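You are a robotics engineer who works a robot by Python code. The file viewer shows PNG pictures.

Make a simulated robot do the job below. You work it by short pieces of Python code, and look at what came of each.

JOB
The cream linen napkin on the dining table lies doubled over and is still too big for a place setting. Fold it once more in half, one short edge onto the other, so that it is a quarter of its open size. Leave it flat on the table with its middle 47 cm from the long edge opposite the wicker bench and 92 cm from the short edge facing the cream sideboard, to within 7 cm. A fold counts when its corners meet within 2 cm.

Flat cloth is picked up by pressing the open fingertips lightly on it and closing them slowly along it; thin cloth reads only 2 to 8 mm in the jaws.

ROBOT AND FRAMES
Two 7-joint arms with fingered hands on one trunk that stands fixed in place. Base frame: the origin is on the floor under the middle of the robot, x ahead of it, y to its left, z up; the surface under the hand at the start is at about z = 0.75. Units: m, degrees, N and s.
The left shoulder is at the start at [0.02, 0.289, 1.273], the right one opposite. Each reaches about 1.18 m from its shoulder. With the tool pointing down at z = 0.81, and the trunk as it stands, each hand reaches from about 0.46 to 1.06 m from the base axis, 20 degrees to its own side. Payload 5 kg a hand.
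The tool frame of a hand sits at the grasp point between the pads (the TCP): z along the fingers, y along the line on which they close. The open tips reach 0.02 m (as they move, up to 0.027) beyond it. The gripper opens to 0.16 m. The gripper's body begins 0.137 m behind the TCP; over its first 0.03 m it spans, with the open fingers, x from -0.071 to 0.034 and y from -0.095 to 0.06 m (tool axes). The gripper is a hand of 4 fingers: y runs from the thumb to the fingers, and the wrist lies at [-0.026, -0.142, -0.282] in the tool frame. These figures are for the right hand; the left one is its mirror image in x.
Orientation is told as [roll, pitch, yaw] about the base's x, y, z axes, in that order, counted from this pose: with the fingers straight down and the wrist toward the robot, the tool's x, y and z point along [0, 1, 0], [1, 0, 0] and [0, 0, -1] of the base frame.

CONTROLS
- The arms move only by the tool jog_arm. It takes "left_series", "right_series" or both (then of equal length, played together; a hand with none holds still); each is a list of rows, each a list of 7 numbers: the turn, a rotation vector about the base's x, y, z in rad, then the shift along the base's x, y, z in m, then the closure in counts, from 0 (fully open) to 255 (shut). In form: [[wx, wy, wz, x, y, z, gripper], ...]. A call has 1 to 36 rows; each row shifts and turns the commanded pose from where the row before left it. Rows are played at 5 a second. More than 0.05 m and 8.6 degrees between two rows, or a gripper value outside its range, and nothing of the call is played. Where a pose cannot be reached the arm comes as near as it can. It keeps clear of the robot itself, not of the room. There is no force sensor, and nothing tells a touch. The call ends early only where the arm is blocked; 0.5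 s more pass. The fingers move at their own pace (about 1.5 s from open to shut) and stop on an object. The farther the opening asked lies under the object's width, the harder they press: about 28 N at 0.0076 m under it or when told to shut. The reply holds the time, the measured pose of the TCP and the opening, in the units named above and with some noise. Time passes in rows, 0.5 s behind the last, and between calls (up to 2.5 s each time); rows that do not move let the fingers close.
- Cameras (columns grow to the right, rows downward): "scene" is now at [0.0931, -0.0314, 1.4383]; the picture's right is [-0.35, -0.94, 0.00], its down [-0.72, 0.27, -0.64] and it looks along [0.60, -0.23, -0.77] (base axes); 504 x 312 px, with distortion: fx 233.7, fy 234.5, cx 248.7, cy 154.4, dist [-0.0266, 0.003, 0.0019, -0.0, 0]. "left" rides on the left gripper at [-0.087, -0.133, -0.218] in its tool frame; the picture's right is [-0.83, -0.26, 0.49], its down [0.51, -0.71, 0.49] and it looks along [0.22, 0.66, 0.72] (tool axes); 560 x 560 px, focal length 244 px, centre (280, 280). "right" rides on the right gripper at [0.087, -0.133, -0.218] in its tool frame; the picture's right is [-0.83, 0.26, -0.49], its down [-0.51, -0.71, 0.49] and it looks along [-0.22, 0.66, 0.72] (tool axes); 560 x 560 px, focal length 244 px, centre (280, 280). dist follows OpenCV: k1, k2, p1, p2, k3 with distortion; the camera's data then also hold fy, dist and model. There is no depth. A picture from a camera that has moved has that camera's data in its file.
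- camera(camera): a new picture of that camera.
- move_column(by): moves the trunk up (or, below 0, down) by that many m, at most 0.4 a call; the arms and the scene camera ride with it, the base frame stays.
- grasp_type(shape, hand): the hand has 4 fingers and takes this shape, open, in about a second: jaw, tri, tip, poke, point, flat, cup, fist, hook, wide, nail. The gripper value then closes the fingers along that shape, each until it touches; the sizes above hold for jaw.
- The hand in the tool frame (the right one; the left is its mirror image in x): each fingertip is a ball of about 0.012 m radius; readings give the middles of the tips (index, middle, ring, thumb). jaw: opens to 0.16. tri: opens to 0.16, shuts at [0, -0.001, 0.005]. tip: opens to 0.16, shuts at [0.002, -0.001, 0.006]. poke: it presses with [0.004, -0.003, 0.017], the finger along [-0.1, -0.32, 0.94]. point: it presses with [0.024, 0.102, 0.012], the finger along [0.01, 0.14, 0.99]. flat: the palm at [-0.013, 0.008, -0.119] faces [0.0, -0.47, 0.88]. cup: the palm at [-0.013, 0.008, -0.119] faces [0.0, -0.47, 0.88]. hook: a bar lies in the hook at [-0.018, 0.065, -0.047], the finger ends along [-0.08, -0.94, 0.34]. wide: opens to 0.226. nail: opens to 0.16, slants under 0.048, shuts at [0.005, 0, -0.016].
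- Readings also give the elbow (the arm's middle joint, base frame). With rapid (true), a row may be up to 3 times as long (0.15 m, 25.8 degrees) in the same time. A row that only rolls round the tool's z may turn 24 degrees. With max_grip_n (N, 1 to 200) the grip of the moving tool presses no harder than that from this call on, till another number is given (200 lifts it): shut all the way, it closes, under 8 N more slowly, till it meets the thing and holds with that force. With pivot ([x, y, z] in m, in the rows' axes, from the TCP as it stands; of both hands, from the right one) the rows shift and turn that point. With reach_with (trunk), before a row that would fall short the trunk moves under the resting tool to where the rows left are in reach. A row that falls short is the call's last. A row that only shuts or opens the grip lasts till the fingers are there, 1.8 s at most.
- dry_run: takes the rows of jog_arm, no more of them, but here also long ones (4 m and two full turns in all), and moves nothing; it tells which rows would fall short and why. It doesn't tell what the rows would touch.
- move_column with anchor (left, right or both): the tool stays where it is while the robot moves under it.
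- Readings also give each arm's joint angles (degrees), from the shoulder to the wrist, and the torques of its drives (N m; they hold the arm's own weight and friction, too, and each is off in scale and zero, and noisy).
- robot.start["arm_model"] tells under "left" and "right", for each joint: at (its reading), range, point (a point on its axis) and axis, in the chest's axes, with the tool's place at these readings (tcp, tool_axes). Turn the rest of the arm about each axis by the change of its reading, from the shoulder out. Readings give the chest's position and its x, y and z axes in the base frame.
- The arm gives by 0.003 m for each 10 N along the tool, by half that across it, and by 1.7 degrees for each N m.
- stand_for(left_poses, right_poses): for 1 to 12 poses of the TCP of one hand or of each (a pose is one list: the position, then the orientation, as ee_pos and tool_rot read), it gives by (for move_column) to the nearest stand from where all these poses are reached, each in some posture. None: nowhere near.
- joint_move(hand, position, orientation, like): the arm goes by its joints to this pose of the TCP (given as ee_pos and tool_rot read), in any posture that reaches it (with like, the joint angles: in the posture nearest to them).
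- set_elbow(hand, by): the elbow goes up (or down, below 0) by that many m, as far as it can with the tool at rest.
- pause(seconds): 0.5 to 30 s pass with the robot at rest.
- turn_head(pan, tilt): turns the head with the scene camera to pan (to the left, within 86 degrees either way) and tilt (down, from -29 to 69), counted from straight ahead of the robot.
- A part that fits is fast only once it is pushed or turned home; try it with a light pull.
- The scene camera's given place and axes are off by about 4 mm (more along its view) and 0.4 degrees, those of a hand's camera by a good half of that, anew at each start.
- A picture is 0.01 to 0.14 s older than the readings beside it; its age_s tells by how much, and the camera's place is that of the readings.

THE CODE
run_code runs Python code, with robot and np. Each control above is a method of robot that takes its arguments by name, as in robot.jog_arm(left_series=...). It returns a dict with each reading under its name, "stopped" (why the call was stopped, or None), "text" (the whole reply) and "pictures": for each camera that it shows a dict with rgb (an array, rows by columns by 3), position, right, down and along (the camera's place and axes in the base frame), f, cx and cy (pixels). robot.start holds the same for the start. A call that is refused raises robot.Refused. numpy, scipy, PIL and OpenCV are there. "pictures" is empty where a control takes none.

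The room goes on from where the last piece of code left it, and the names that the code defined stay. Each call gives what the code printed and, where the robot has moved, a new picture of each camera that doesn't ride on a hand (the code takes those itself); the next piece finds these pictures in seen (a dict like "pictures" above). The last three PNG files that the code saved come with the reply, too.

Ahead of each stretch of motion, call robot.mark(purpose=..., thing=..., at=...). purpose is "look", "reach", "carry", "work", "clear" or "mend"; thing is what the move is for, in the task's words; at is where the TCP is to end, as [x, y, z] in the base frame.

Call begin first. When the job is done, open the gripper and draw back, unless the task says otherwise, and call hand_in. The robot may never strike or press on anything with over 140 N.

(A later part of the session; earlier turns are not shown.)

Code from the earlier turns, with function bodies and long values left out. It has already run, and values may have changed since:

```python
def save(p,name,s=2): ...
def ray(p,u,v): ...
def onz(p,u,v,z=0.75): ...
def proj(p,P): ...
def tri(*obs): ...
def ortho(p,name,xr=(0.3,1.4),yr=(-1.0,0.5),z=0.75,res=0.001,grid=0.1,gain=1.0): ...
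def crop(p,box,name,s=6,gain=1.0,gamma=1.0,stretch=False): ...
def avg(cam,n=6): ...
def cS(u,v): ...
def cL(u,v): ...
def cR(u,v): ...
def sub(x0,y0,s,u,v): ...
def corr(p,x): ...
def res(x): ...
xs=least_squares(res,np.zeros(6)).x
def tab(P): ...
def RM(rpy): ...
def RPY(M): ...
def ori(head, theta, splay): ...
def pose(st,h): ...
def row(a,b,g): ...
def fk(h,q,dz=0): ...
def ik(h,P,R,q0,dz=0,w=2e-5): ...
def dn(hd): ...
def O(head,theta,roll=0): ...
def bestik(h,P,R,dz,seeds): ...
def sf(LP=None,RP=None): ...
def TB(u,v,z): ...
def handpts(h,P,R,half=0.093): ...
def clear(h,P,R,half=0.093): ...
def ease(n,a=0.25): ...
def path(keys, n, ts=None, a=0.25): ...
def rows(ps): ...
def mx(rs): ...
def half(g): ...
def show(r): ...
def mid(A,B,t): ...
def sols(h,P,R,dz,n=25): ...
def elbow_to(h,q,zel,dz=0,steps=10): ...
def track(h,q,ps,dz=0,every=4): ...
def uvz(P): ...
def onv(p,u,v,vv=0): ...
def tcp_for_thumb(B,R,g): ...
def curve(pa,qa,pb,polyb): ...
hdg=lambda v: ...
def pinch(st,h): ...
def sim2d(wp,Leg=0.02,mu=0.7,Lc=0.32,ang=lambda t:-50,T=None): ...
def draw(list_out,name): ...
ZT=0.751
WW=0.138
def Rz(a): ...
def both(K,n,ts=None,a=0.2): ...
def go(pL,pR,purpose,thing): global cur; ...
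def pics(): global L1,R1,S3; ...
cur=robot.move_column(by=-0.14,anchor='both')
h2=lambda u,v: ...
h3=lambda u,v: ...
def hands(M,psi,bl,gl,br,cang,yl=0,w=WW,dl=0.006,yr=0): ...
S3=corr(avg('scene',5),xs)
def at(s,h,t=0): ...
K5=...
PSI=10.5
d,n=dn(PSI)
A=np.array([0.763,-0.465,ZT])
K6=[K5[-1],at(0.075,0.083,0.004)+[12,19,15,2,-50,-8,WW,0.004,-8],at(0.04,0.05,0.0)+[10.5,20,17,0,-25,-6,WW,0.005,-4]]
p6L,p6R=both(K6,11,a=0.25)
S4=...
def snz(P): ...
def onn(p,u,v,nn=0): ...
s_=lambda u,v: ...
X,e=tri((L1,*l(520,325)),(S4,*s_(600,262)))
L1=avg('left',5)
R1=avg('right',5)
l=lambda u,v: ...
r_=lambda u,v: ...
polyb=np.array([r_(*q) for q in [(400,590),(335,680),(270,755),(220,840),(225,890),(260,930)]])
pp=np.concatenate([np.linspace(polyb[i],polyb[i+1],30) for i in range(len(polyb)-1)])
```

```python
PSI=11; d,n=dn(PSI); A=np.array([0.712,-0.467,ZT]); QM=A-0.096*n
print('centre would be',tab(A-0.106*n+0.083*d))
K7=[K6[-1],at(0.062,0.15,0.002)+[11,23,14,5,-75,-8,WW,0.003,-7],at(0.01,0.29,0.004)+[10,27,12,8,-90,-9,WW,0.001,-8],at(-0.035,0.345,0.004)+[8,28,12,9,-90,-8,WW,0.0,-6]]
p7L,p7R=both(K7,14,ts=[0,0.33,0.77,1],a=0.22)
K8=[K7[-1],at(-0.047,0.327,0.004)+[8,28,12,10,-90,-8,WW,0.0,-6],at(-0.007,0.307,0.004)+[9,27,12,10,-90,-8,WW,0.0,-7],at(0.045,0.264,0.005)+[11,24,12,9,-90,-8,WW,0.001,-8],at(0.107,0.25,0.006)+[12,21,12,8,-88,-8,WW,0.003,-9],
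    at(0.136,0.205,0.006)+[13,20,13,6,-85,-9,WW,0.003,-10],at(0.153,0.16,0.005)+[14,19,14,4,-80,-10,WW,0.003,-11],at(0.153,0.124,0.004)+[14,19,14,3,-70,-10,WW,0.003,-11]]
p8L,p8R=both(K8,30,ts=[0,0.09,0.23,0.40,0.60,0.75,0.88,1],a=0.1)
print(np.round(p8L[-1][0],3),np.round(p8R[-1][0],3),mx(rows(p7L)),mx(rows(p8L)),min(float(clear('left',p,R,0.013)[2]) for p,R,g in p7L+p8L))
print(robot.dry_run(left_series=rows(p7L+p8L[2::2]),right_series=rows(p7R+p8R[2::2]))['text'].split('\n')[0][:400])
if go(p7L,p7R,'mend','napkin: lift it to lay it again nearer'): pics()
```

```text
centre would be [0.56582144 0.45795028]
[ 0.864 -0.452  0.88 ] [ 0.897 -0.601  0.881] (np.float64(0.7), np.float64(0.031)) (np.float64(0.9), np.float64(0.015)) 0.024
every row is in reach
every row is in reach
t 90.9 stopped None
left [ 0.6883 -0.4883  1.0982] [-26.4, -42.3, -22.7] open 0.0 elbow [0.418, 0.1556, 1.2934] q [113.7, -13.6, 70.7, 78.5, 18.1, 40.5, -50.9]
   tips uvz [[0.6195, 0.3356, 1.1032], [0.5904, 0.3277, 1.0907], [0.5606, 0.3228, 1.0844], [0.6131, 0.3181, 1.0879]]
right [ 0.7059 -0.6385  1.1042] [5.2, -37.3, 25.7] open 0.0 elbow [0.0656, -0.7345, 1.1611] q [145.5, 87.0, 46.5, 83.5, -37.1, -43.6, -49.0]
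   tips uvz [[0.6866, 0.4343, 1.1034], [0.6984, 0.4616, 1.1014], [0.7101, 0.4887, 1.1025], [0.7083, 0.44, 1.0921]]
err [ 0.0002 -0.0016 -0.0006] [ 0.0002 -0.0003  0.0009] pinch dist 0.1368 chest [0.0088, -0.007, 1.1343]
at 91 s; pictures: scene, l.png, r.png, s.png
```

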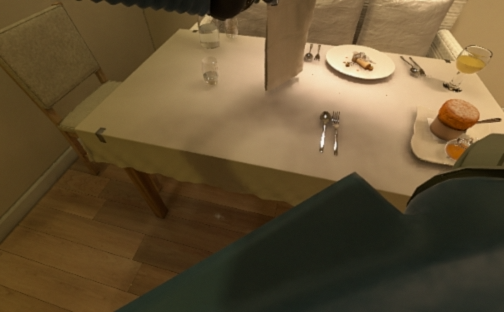

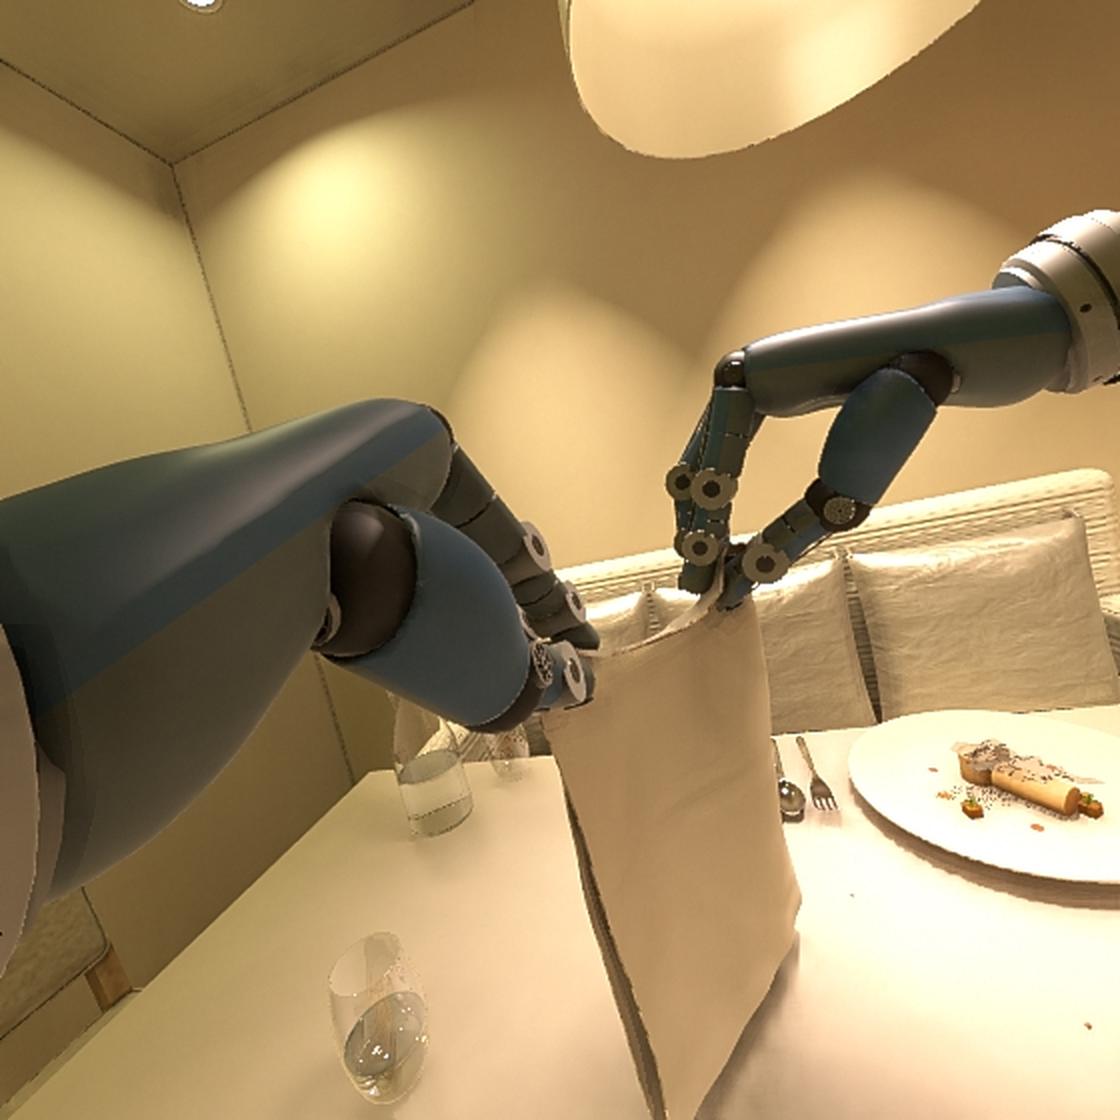

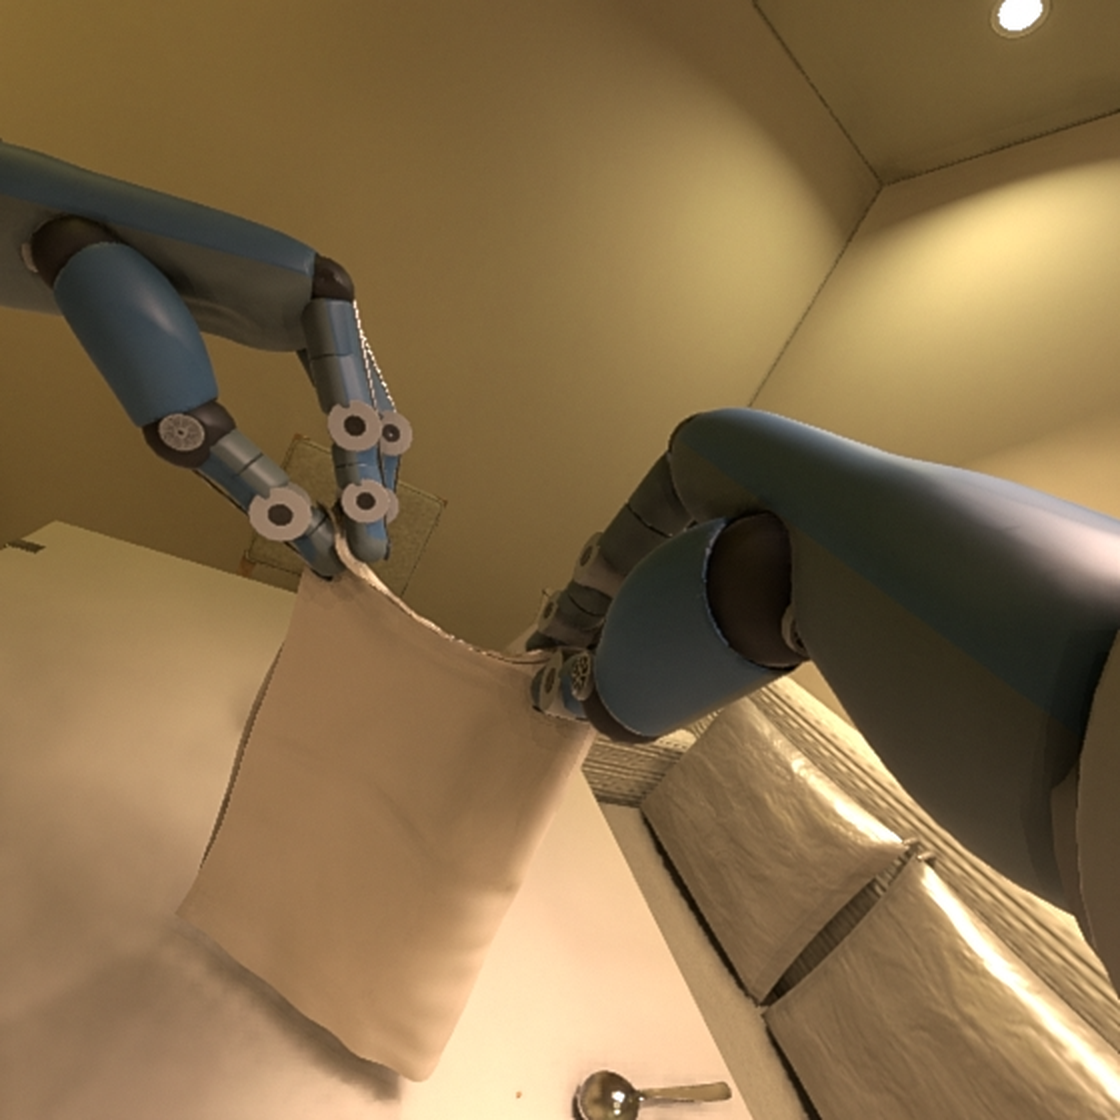

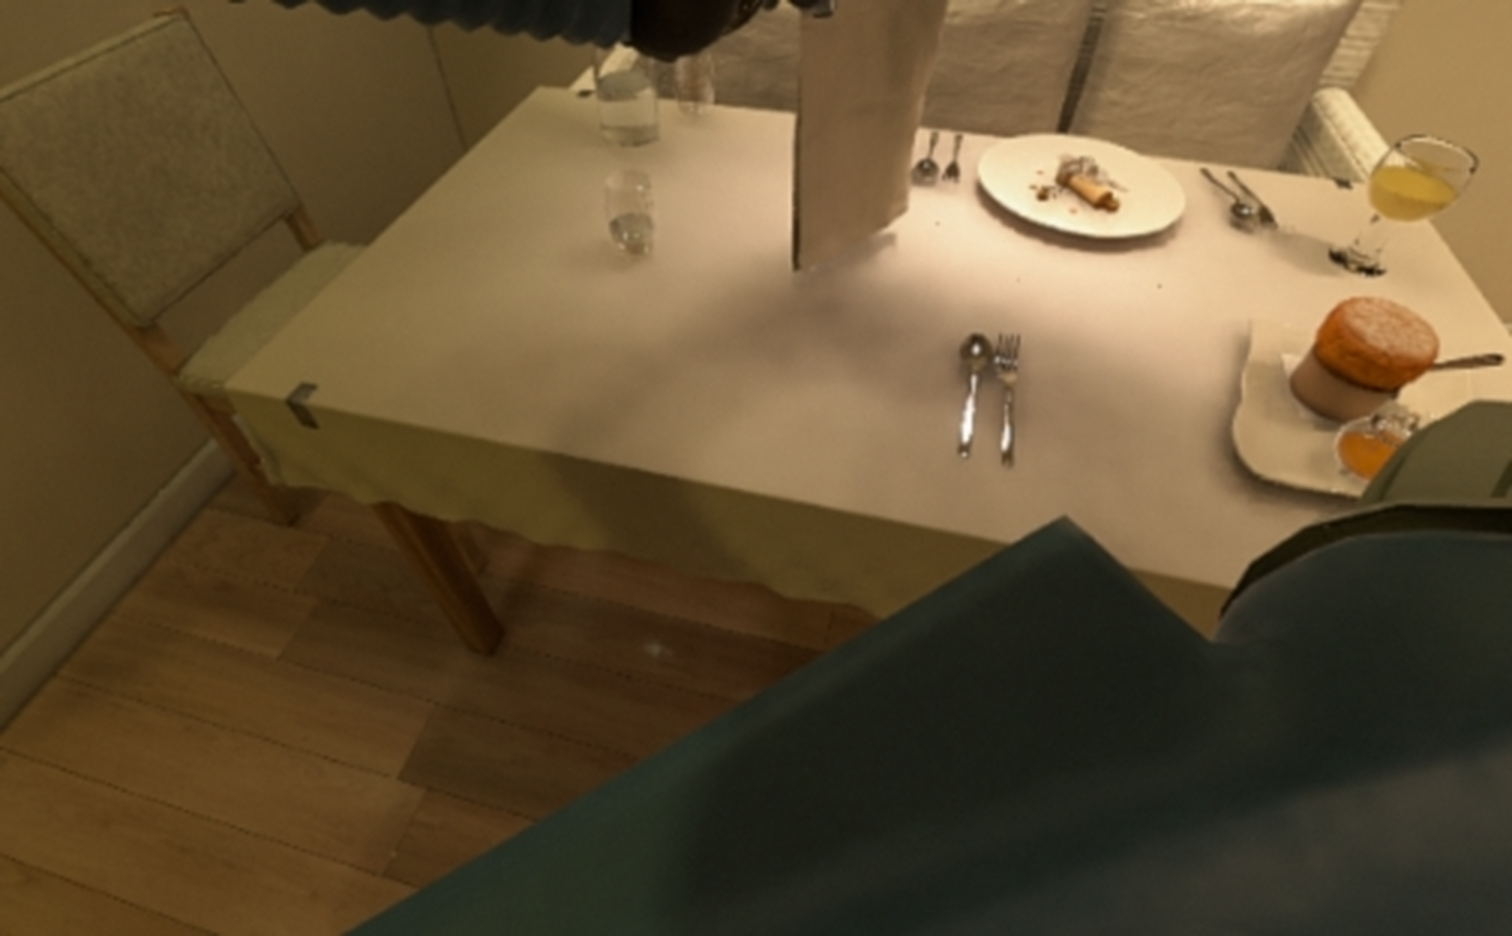

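```python
print(snz(tri((S3,*h3(803,273)),(R1,*h2(177,912)))[0]),snz(tri((S3,*h3(908,207)),(R1,*h2(425,1078)))[0]))
if go(p8L,p8R,'work','napkin: lay its first half on the table, layers even'):
    L1=avg('left',2);R1=avg('right',2);S4=corr(avg('scene',3),xs)
    save(L1,'l.png');save(R1,'r.png');_=ortho(L1,'s.png',xr=(0.67,0.97),yr=(-0.72,-0.38),z=0.754,res=0.0003,grid=0.05)
```

```text
[-0.0272 -0.02    0.0346] [-0.0228 -0.2297  0.0412]
every row is in reach
t 100.4 stopped None
left [ 0.8642 -0.4539  0.879 ] [-20.3, -48.2, -23.5] open 0.0 elbow [0.4254, 0.1104, 1.0802] q [84.9, -19.9, 64.6, 43.1, -21.8, 27.5, -36.2]
   tips uvz [[0.4699, 0.4351, 0.8836], [0.44, 0.4262, 0.8752], [0.4101, 0.4197, 0.8704], [0.4628, 0.4182, 0.868]]
right [ 0.8968 -0.6017  0.881 ] [2.1, -41.9, 28.5] open 0.0 elbow [0.2633, -0.6661, 1.1215] q [90.0, 61.5, 68.7, 53.6, 16.7, -39.1, -102.7]
   tips uvz [[0.525, 0.5421, 0.8806], [0.5363, 0.5696, 0.8797], [0.5477, 0.5968, 0.8818], [0.5458, 0.5488, 0.8684]]
err [ 0.0001 -0.0016 -0.0007] [-0.0003 -0.0009  0.    ] pinch dist 0.1372 chest [0.0095, -0.0076, 1.1315]
at 101 s; pictures: scene, l.png, r.png, s.png
```

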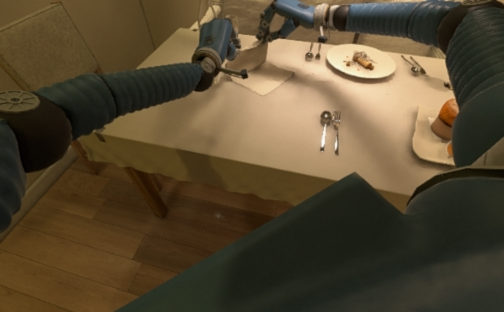

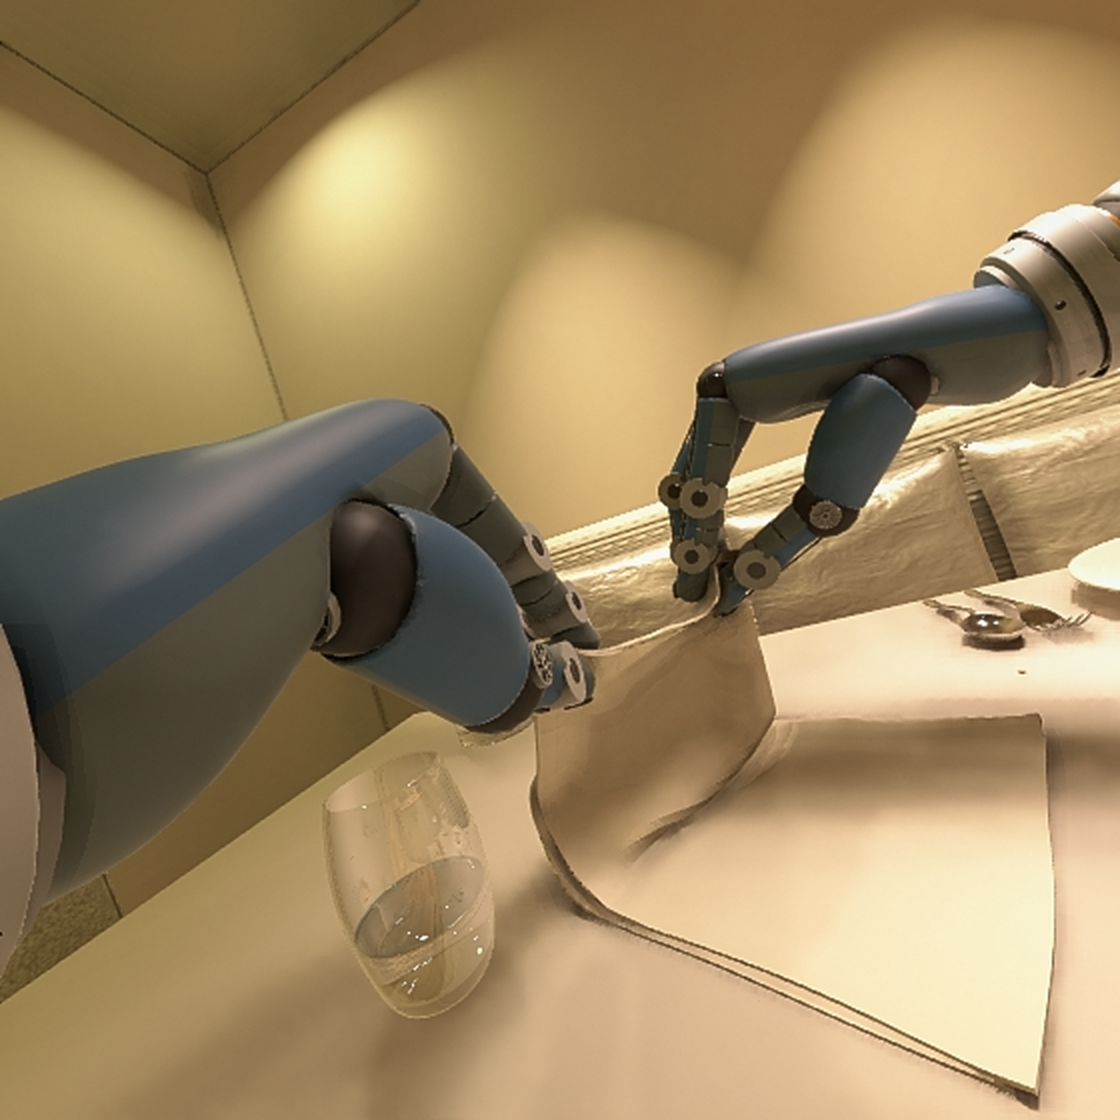

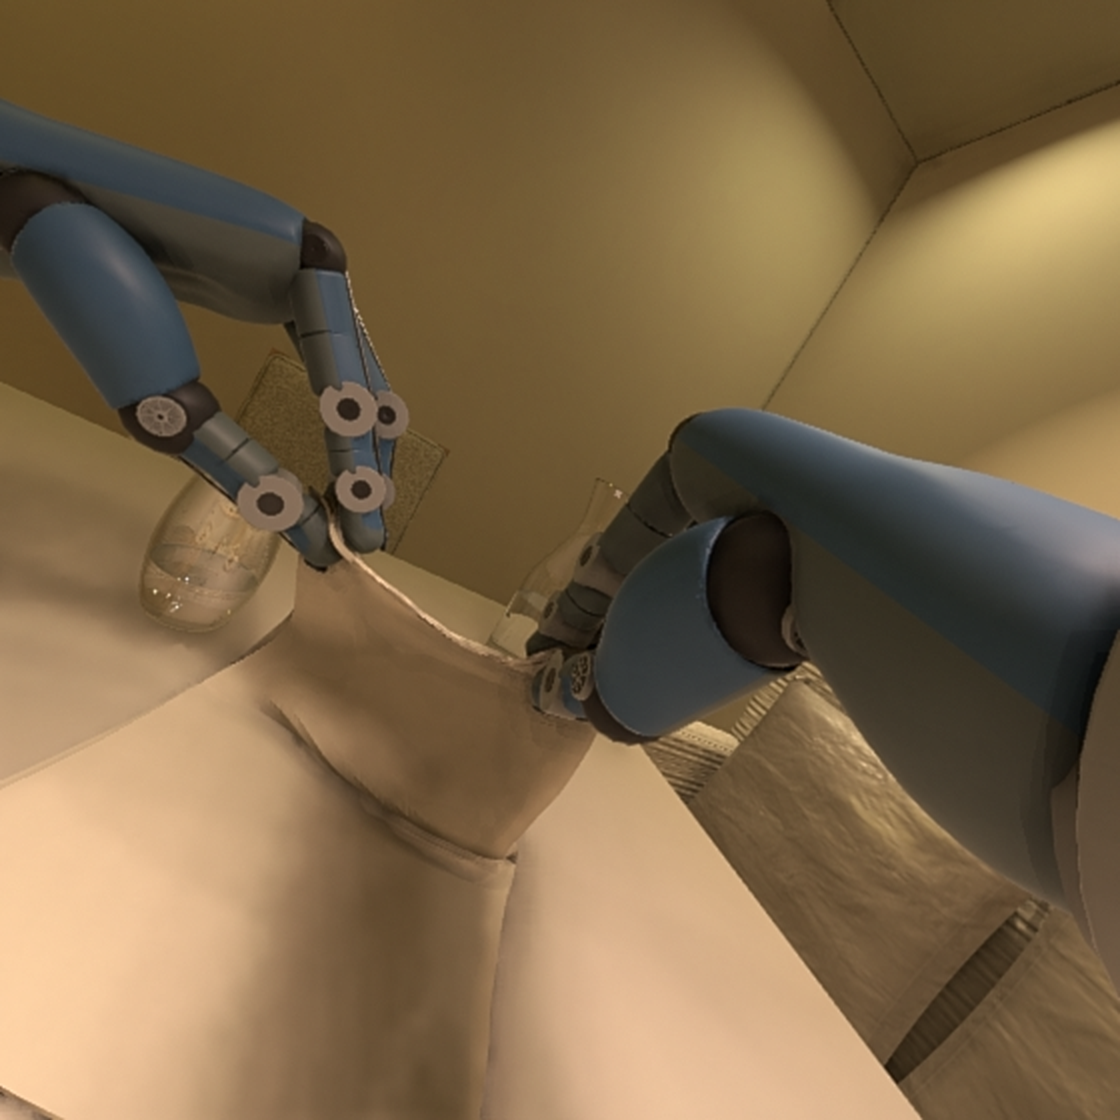

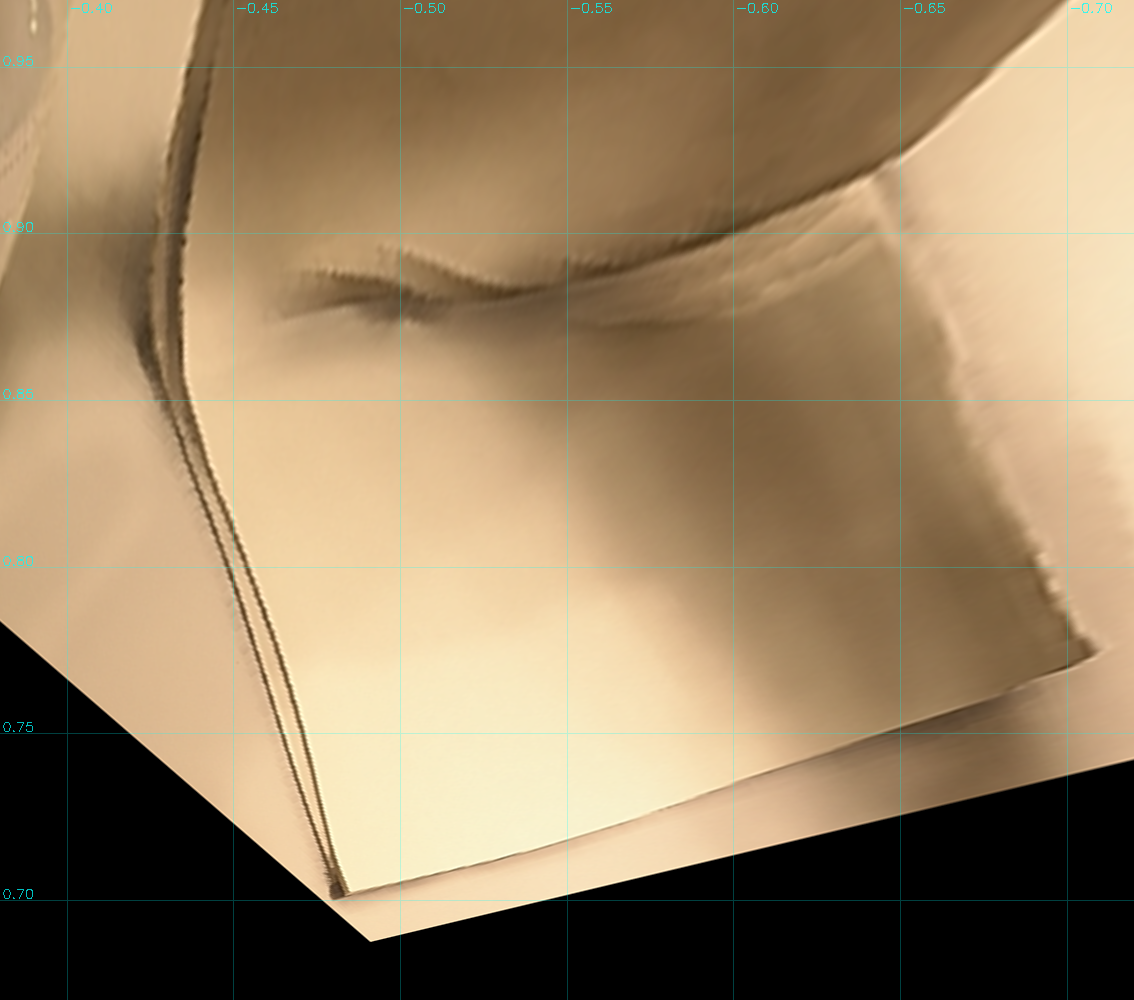

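```python
L1=avg('left',4);R1=avg('right',3);S4=corr(avg('scene',4),xs)
crop(L1,(450,510,540,560),'l.png',15,stretch=True); crop(S4,(225,50,305,105),'s.png',15,stretch=True); crop(L1,(470,335,550,385),'r.png',14,stretch=True)
print(onz(L1,*h2(1035,1092),0.7555),onz(L1,*h2(600,905),0.756),tri((L1,*h2(776,716)),(R1,*h2(516,858))))
```

```text
[ 0.70139418 -0.48294621  0.7555    ] [ 0.85914674 -0.43257627  0.756     ] (array([ 0.90820991, -0.63289198,  0.76565777]), [np.float64(0.0037603557069698546), np.float64(0.0037603557069698047)])
at 101 s; pictures: l.png, s.png, r.png
```

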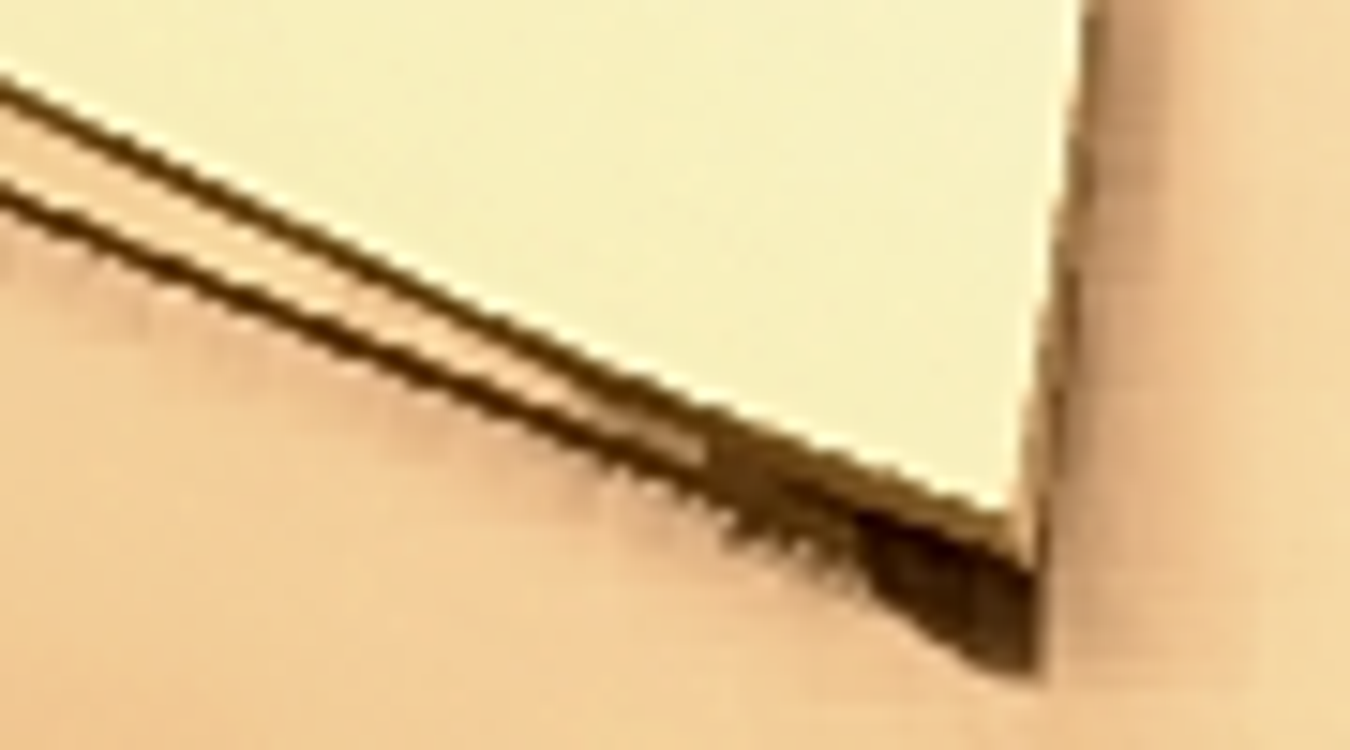

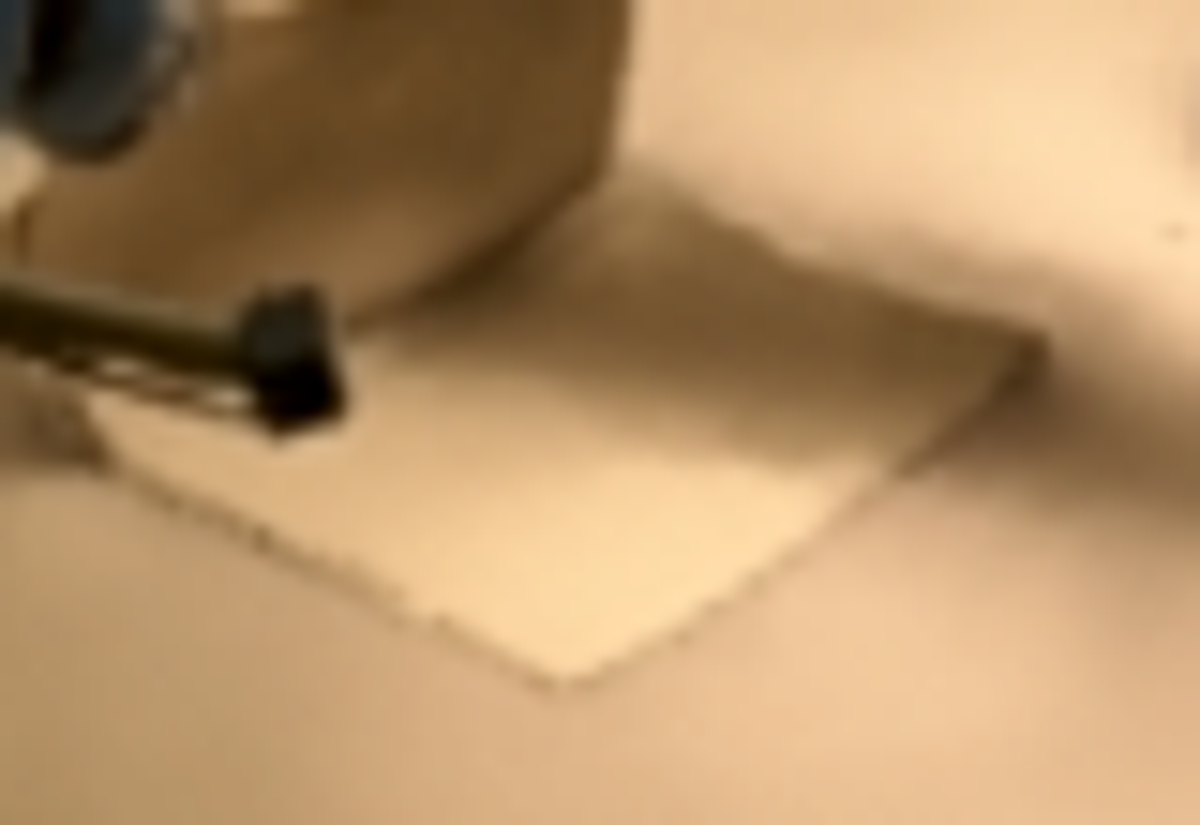

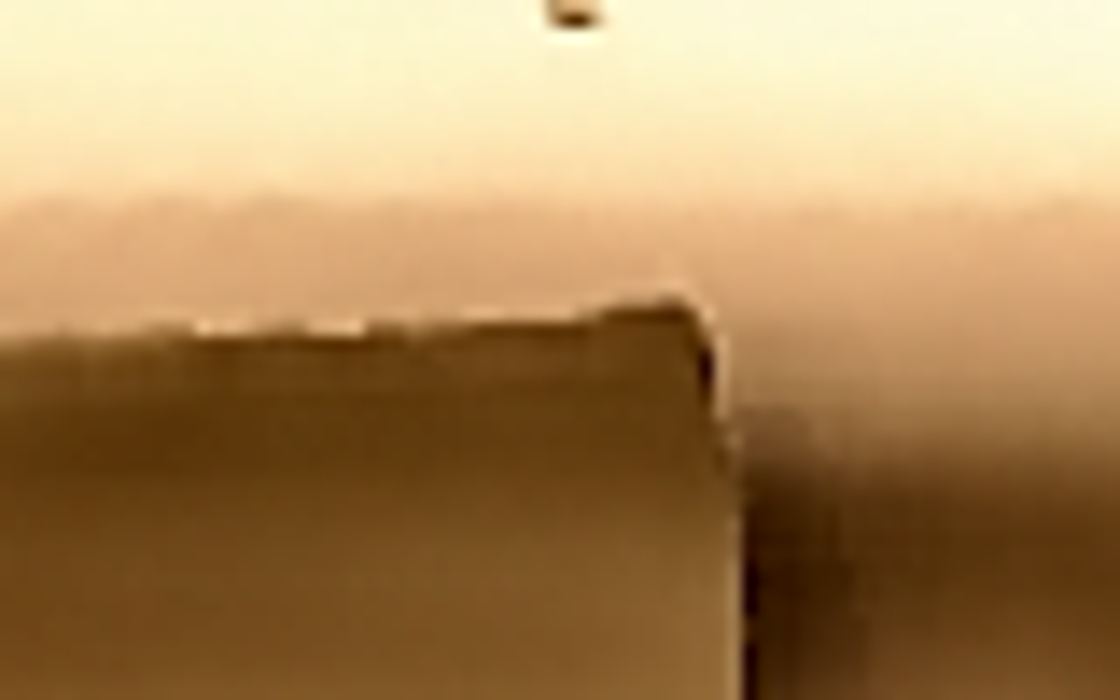

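```python
lo=onz(L1,*sub(450,510,15,710,482),0.752); up=onz(L1,*sub(450,510,15,1020,540),0.7555); print(lo,up,np.linalg.norm((lo-up)[:2]))
BR,e=tri((L1,*sub(470,335,14,700,330)),(S4,*sub(225,50,15,1040,335))); print(BR,e,hdg(up-BR)-90)
PSI=16.5; d,n=dn(PSI); A=np.array([0.7014,-0.483,ZT]); QM=A-0.096*n
print(snz(lo),snz(BR),snz(pinch(cur,'left')),snz(pinch(cur,'right')))
K9=[K8[-1],at(0.112,0.079)+[16,19,15,2,-50,-12,WW,0.002,-11],at(0.064,0.034)+[16.5,20,17,0,-20,-11,WW,0.0,-8]]
p9L,p9R=both(K9,13,a=0.25); print(np.round(p9L[-1][0],3),np.round(p9R[-1][0],3),[tuple(map(float,clear('left',p,R,0.013))) for p,R,g in p9L][1::3],clear('right',*p9R[-1][:2],0.013))
if go(p9L,p9R,'work','napkin: fold the held short edge onto the other'):
    L1=avg('left',3);R1=avg('right',3);S4=corr(avg('scene',3),xs)
    crop(L1,(215,240,480,440),'l.png',5,stretch=True);crop(R1,(40,220,330,480),'r.png',5,stretch=True);crop(S4,(215,35,305,105),'s.png',13,stretch=True)
```

```text
[ 0.71039043 -0.48023694  0.752     ] [ 0.70134367 -0.48316009  0.7555    ] 0.00950729258893612
[ 0.7593402  -0.67644461  0.76727133] [np.float64(0.0011573038725030953), np.float64(0.0011573038725036038)] 16.702282465177916
[0.0094 0.0001 0.001 ] [ 0.0006 -0.2019  0.0163] [ 0.1603 -0.0265  0.1247] [ 0.1551 -0.1636  0.1226]
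[ 0.772 -0.482  0.788] [ 0.81  -0.629  0.792] [(0.099, 3.0, 0.025), (0.079, 3.0, 0.028), (0.052, 3.0, 0.03), (0.025, 3.0, 0.039), (0.011, 3.0, 0.049)] (np.float64(0.015), 3, np.float64(0.218))
every row is in reach
t 103.8 stopped None
left [ 0.7724 -0.48    0.788 ] [-19.8, -44.6, -23.0] open 0.0 elbow [0.418, 0.1011, 1.0448] q [79.2, -20.8, 63.2, 52.1, -16.7, 38.4, -43.6]
   tips uvz [[0.5533, 0.3896, 0.792], [0.5237, 0.3797, 0.7836], [0.4939, 0.3725, 0.7786], [0.5467, 0.3717, 0.7773]]
right [ 0.8092 -0.6266  0.7928] [0.1, -45.0, 35.6] open 0.0 elbow [0.2216, -0.6839, 1.0769] q [76.5, 66.3, 73.7, 53.2, 24.8, -51.6, -117.7]
   tips uvz [[0.6056, 0.4969, 0.7928], [0.6141, 0.5254, 0.7924], [0.6228, 0.5535, 0.7951], [0.6251, 0.5061, 0.7799]]
err [ 0.0004  0.0018 -0.0004] [-0.0008  0.0023  0.0004] pinch dist 0.1372 chest [0.0079, -0.0069, 1.1331]
at 105 s; pictures: scene, l.png, r.png, s.png
```

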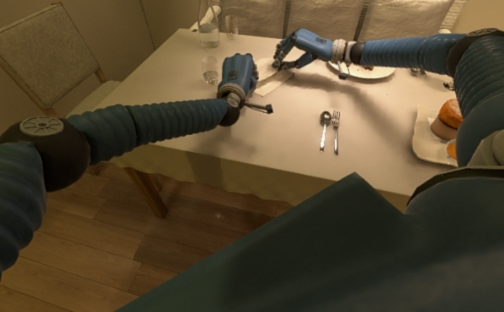

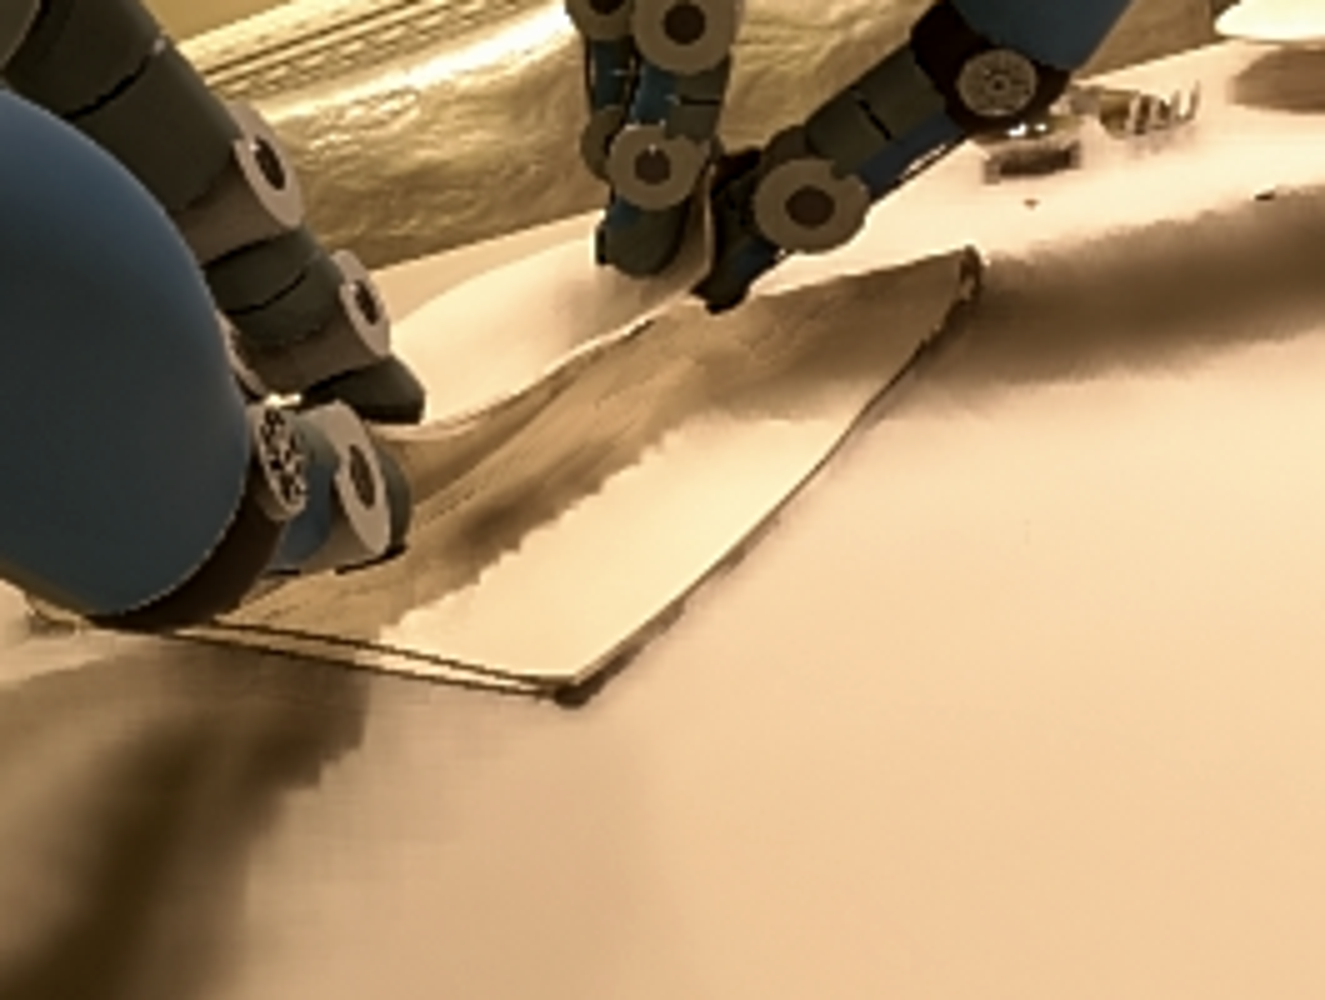

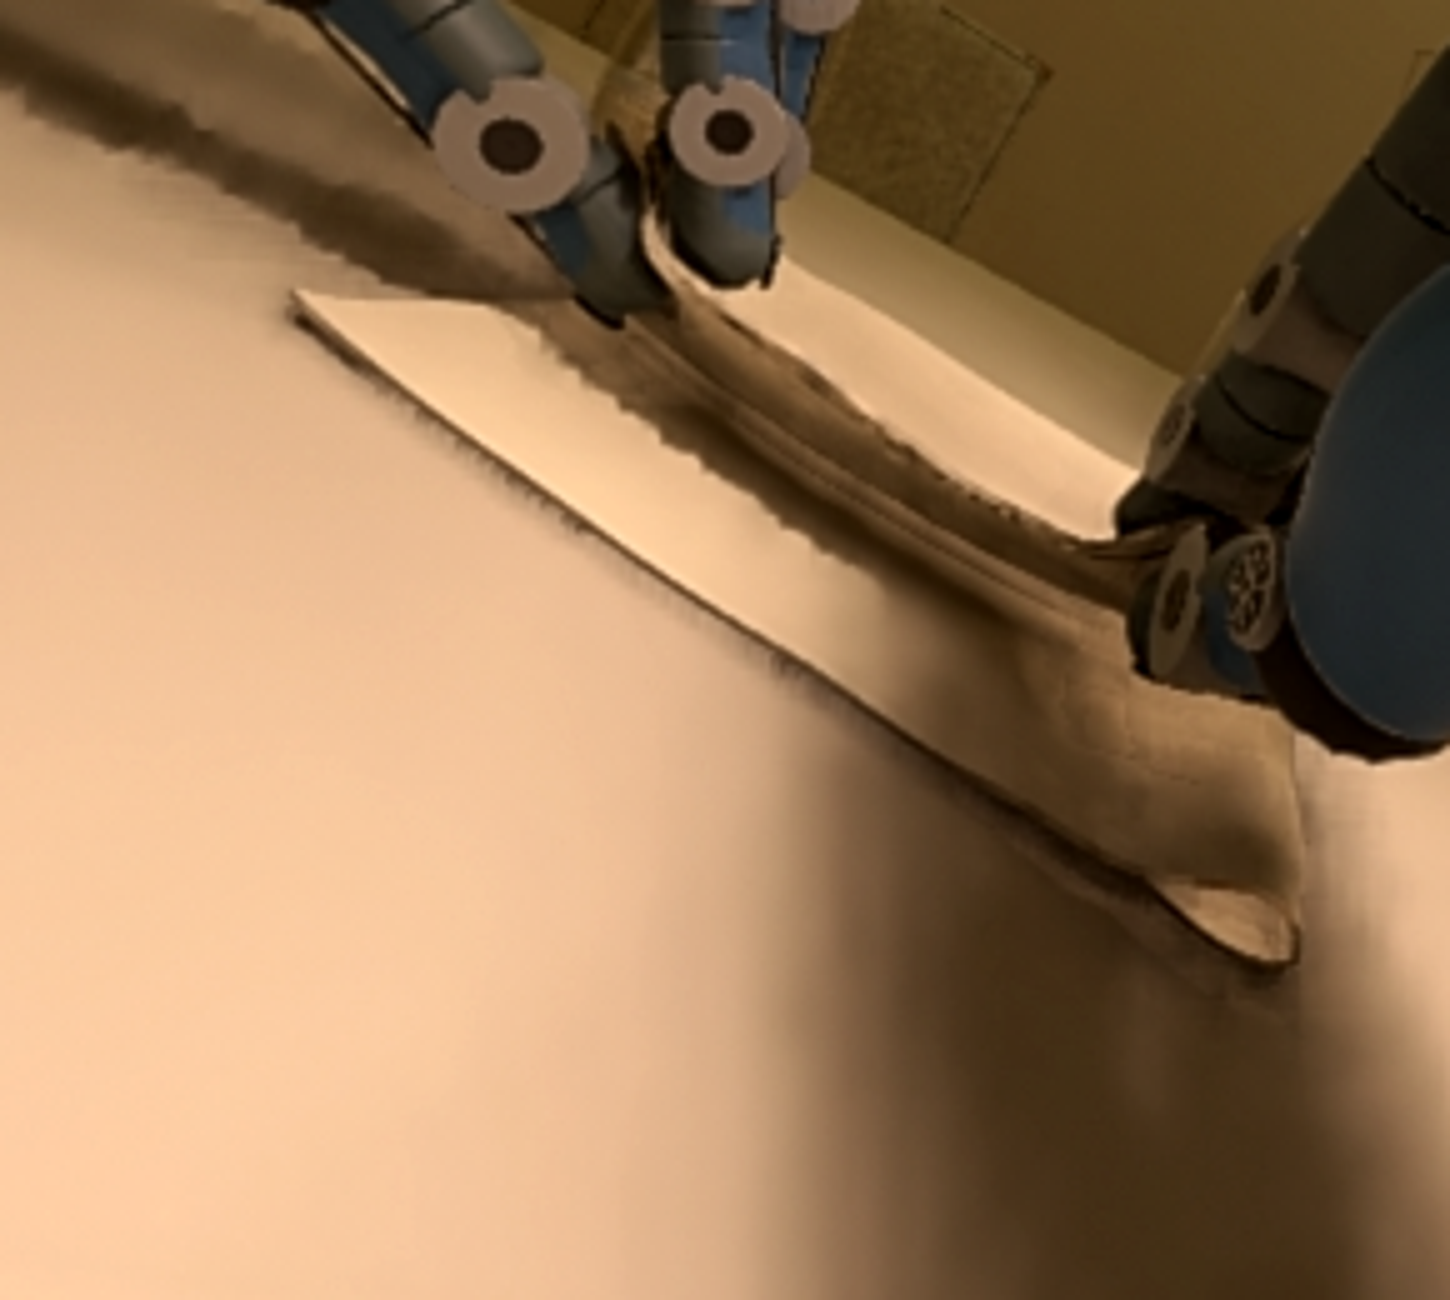

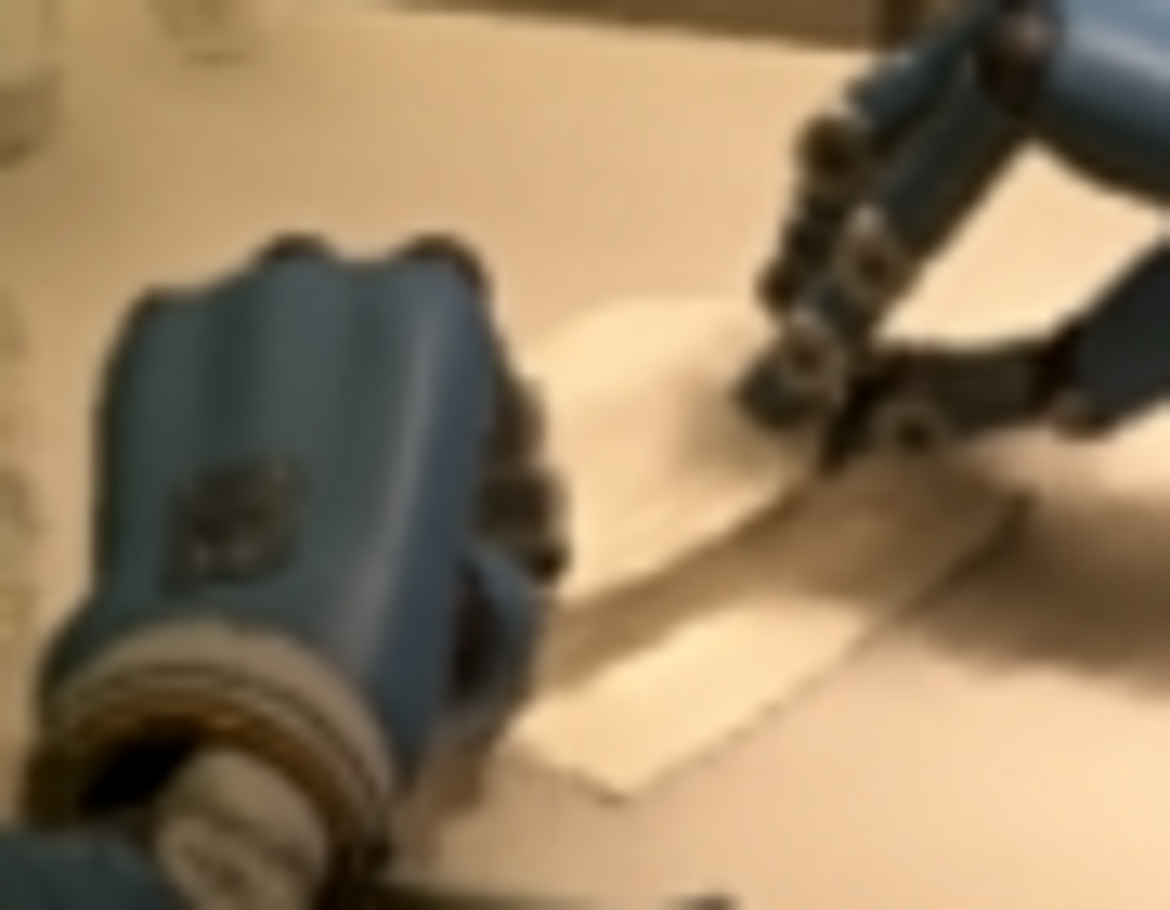

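```python
l=lambda u,v: sub(215,240,5,u,v); r_=lambda u,v: sub(40,220,5,u,v); s_=lambda u,v: sub(215,35,13,u,v)
def curve2(pa,qa,pb,polyb):
    polyb=np.array(polyb); pp=np.concatenate([np.linspace(polyb[i],polyb[i+1],30) for i in range(len(polyb)-1)])
    for q in qa:
        best=min((tri((pa,*q),(pb,*w)) for w in pp),key=lambda a:a[1][0]); print('  ',snz(best[0]),round(best[1][0],4))
print('bottom-left upper',snz(tri((L1,*l(575,682)),(R1,*r_(295,292)))[0]),'lower',snz(onz(L1,*l(532,695),0.752)))
print('bottom-right',snz(tri((L1,*l(978,268)),(R1,*r_(1298,930)))[0]))
curve2(L1,[l(*q) for q in [(375,432),(430,437),(480,418),(530,388),(580,350),(640,318),(695,290)]],R1,[r_(*q) for q in [(648,235),(665,275),(720,308),(820,382),(880,432),(950,480),(1020,520),(1085,548),(1150,540)]])
print('bottom edge'); curve2(L1,[l(*q) for q in [(650,622),(750,535),(850,435),(920,350)]],R1,[r_(*q) for q in [(295,296),(450,422),(600,535),(800,662),(1000,795),(1150,880)]])
for nm,q in dict(innercorner=(612,128),outercorner=(655,155)).items(): print(nm,[snz(onn(R1,*r_(*q),nn)).tolist() for nn in (0.0,-0.008,-0.016)])
print('crease left',[snz(onn(L1,*l(*q),0.002)).tolist() for q in [(25,600),(35,622)]])
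print('pinches',snz(pinch(cur,'left')),snz(pinch(cur,'right')))
for h in ('left','right'):
    P,R=pose(cur,h); print(h,[snz(P+R@np.array(t)).tolist() for t in cur[h+'_fingertips']])
```

```text
bottom-left upper [ 0.0023 -0.0008  0.0054] lower [ 0.0143 -0.0017  0.001 ]
bottom-right [ 0.0051 -0.2129  0.0107]
   [ 0.1857 -0.1332 -0.004 ] 0.0
   [ 0.1229 -0.099   0.0084] 0.0
   [ 0.0939 -0.0919  0.0169] 0.0
   [ 0.0886 -0.109   0.0185] 0.0
   [ 0.0846 -0.13    0.0216] 0.0
   [ 0.0659 -0.1362  0.0275] 0.0
   [ 0.0492 -0.1407  0.0326] 0.0
bottom edge
   [ 0.0114 -0.0352 -0.003 ] 0.0
   [ 0.0087 -0.0719 -0.0029] 0.0
   [ 0.0036 -0.1145  0.0013] 0.0
   [ 0.0079 -0.1703  0.0013] 0.0
innercorner [[0.0616, 0.0, 0.0509], [0.0491, -0.008, 0.0533], [0.0366, -0.016, 0.0558]]
outercorner [[0.0826, 0.0, 0.047], [0.0691, -0.008, 0.0496], [0.0556, -0.016, 0.0522]]
crease left [[0.1972, 0.002, 0.0029], [0.1957, 0.002, -0.0037]]
pinches [ 0.0648 -0.0254  0.0336] [ 0.0639 -0.1626  0.0345]
left [[0.066, -0.035, 0.041], [0.0874, -0.0123, 0.0326], [0.1103, 0.0082, 0.0276], [0.0633, -0.0161, 0.0263]]
right [[0.0704, -0.1542, 0.0418], [0.0764, -0.1834, 0.0414], [0.082, -0.2123, 0.0441], [0.0576, -0.1715, 0.0289]]
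at 105 s; pictures: none, as the robot has not moved
```

```python
K10=[K9[-1],at(0.0335,0.030,-0.001)+[16.5,20,17,0,-10,-10,WW,0.0,-5]]
p10L,p10R=both(K10,7,a=0.3)
if go(p10L,p10R,'work','napkin: bring the corners together'):
    L1=avg('left',3);R1=avg('right',3);S4=corr(avg('scene',3),xs)
    crop(L1,(215,240,480,440),'l.png',5,stretch=True);crop(R1,(60,220,330,480),'r.png',5,stretch=True);crop(S4,(215,35,305,105),'s.png',13,stretch=True)
    print('pinches',snz(pinch(cur,'left')),snz(pinch(cur,'right')))
```

```text
every row is in reach
t 110.1 stopped None
left [ 0.7431 -0.4917  0.784 ] [-19.8, -44.5, -22.1] open 0.0 elbow [0.412, 0.0924, 1.0445] q [79.4, -21.8, 62.7, 55.7, -13.8, 43.4, -45.8]
   tips uvz [[0.5821, 0.3775, 0.788], [0.5527, 0.3672, 0.7796], [0.523, 0.3594, 0.7746], [0.5759, 0.3595, 0.7733]]
right [ 0.7823 -0.6393  0.7872] [-0.5, -45.3, 38.7] open 0.0 elbow [0.2125, -0.6884, 1.074] q [75.6, 67.3, 73.0, 51.4, 24.0, -57.3, -118.0]
   tips uvz [[0.6341, 0.4864, 0.7872], [0.6412, 0.5153, 0.787], [0.6486, 0.5437, 0.7898], [0.653, 0.4966, 0.7742]]
err [ 0.0002 -0.0003 -0.0004] [ 0.001  -0.0008 -0.0012] pinch dist 0.1388 chest [0.0076, -0.0071, 1.1331]
pinches [ 0.0336 -0.0283  0.0296] [ 0.0343 -0.1671  0.0288]
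at 110 s; pictures: scene, l.png, r.png, s.png
```

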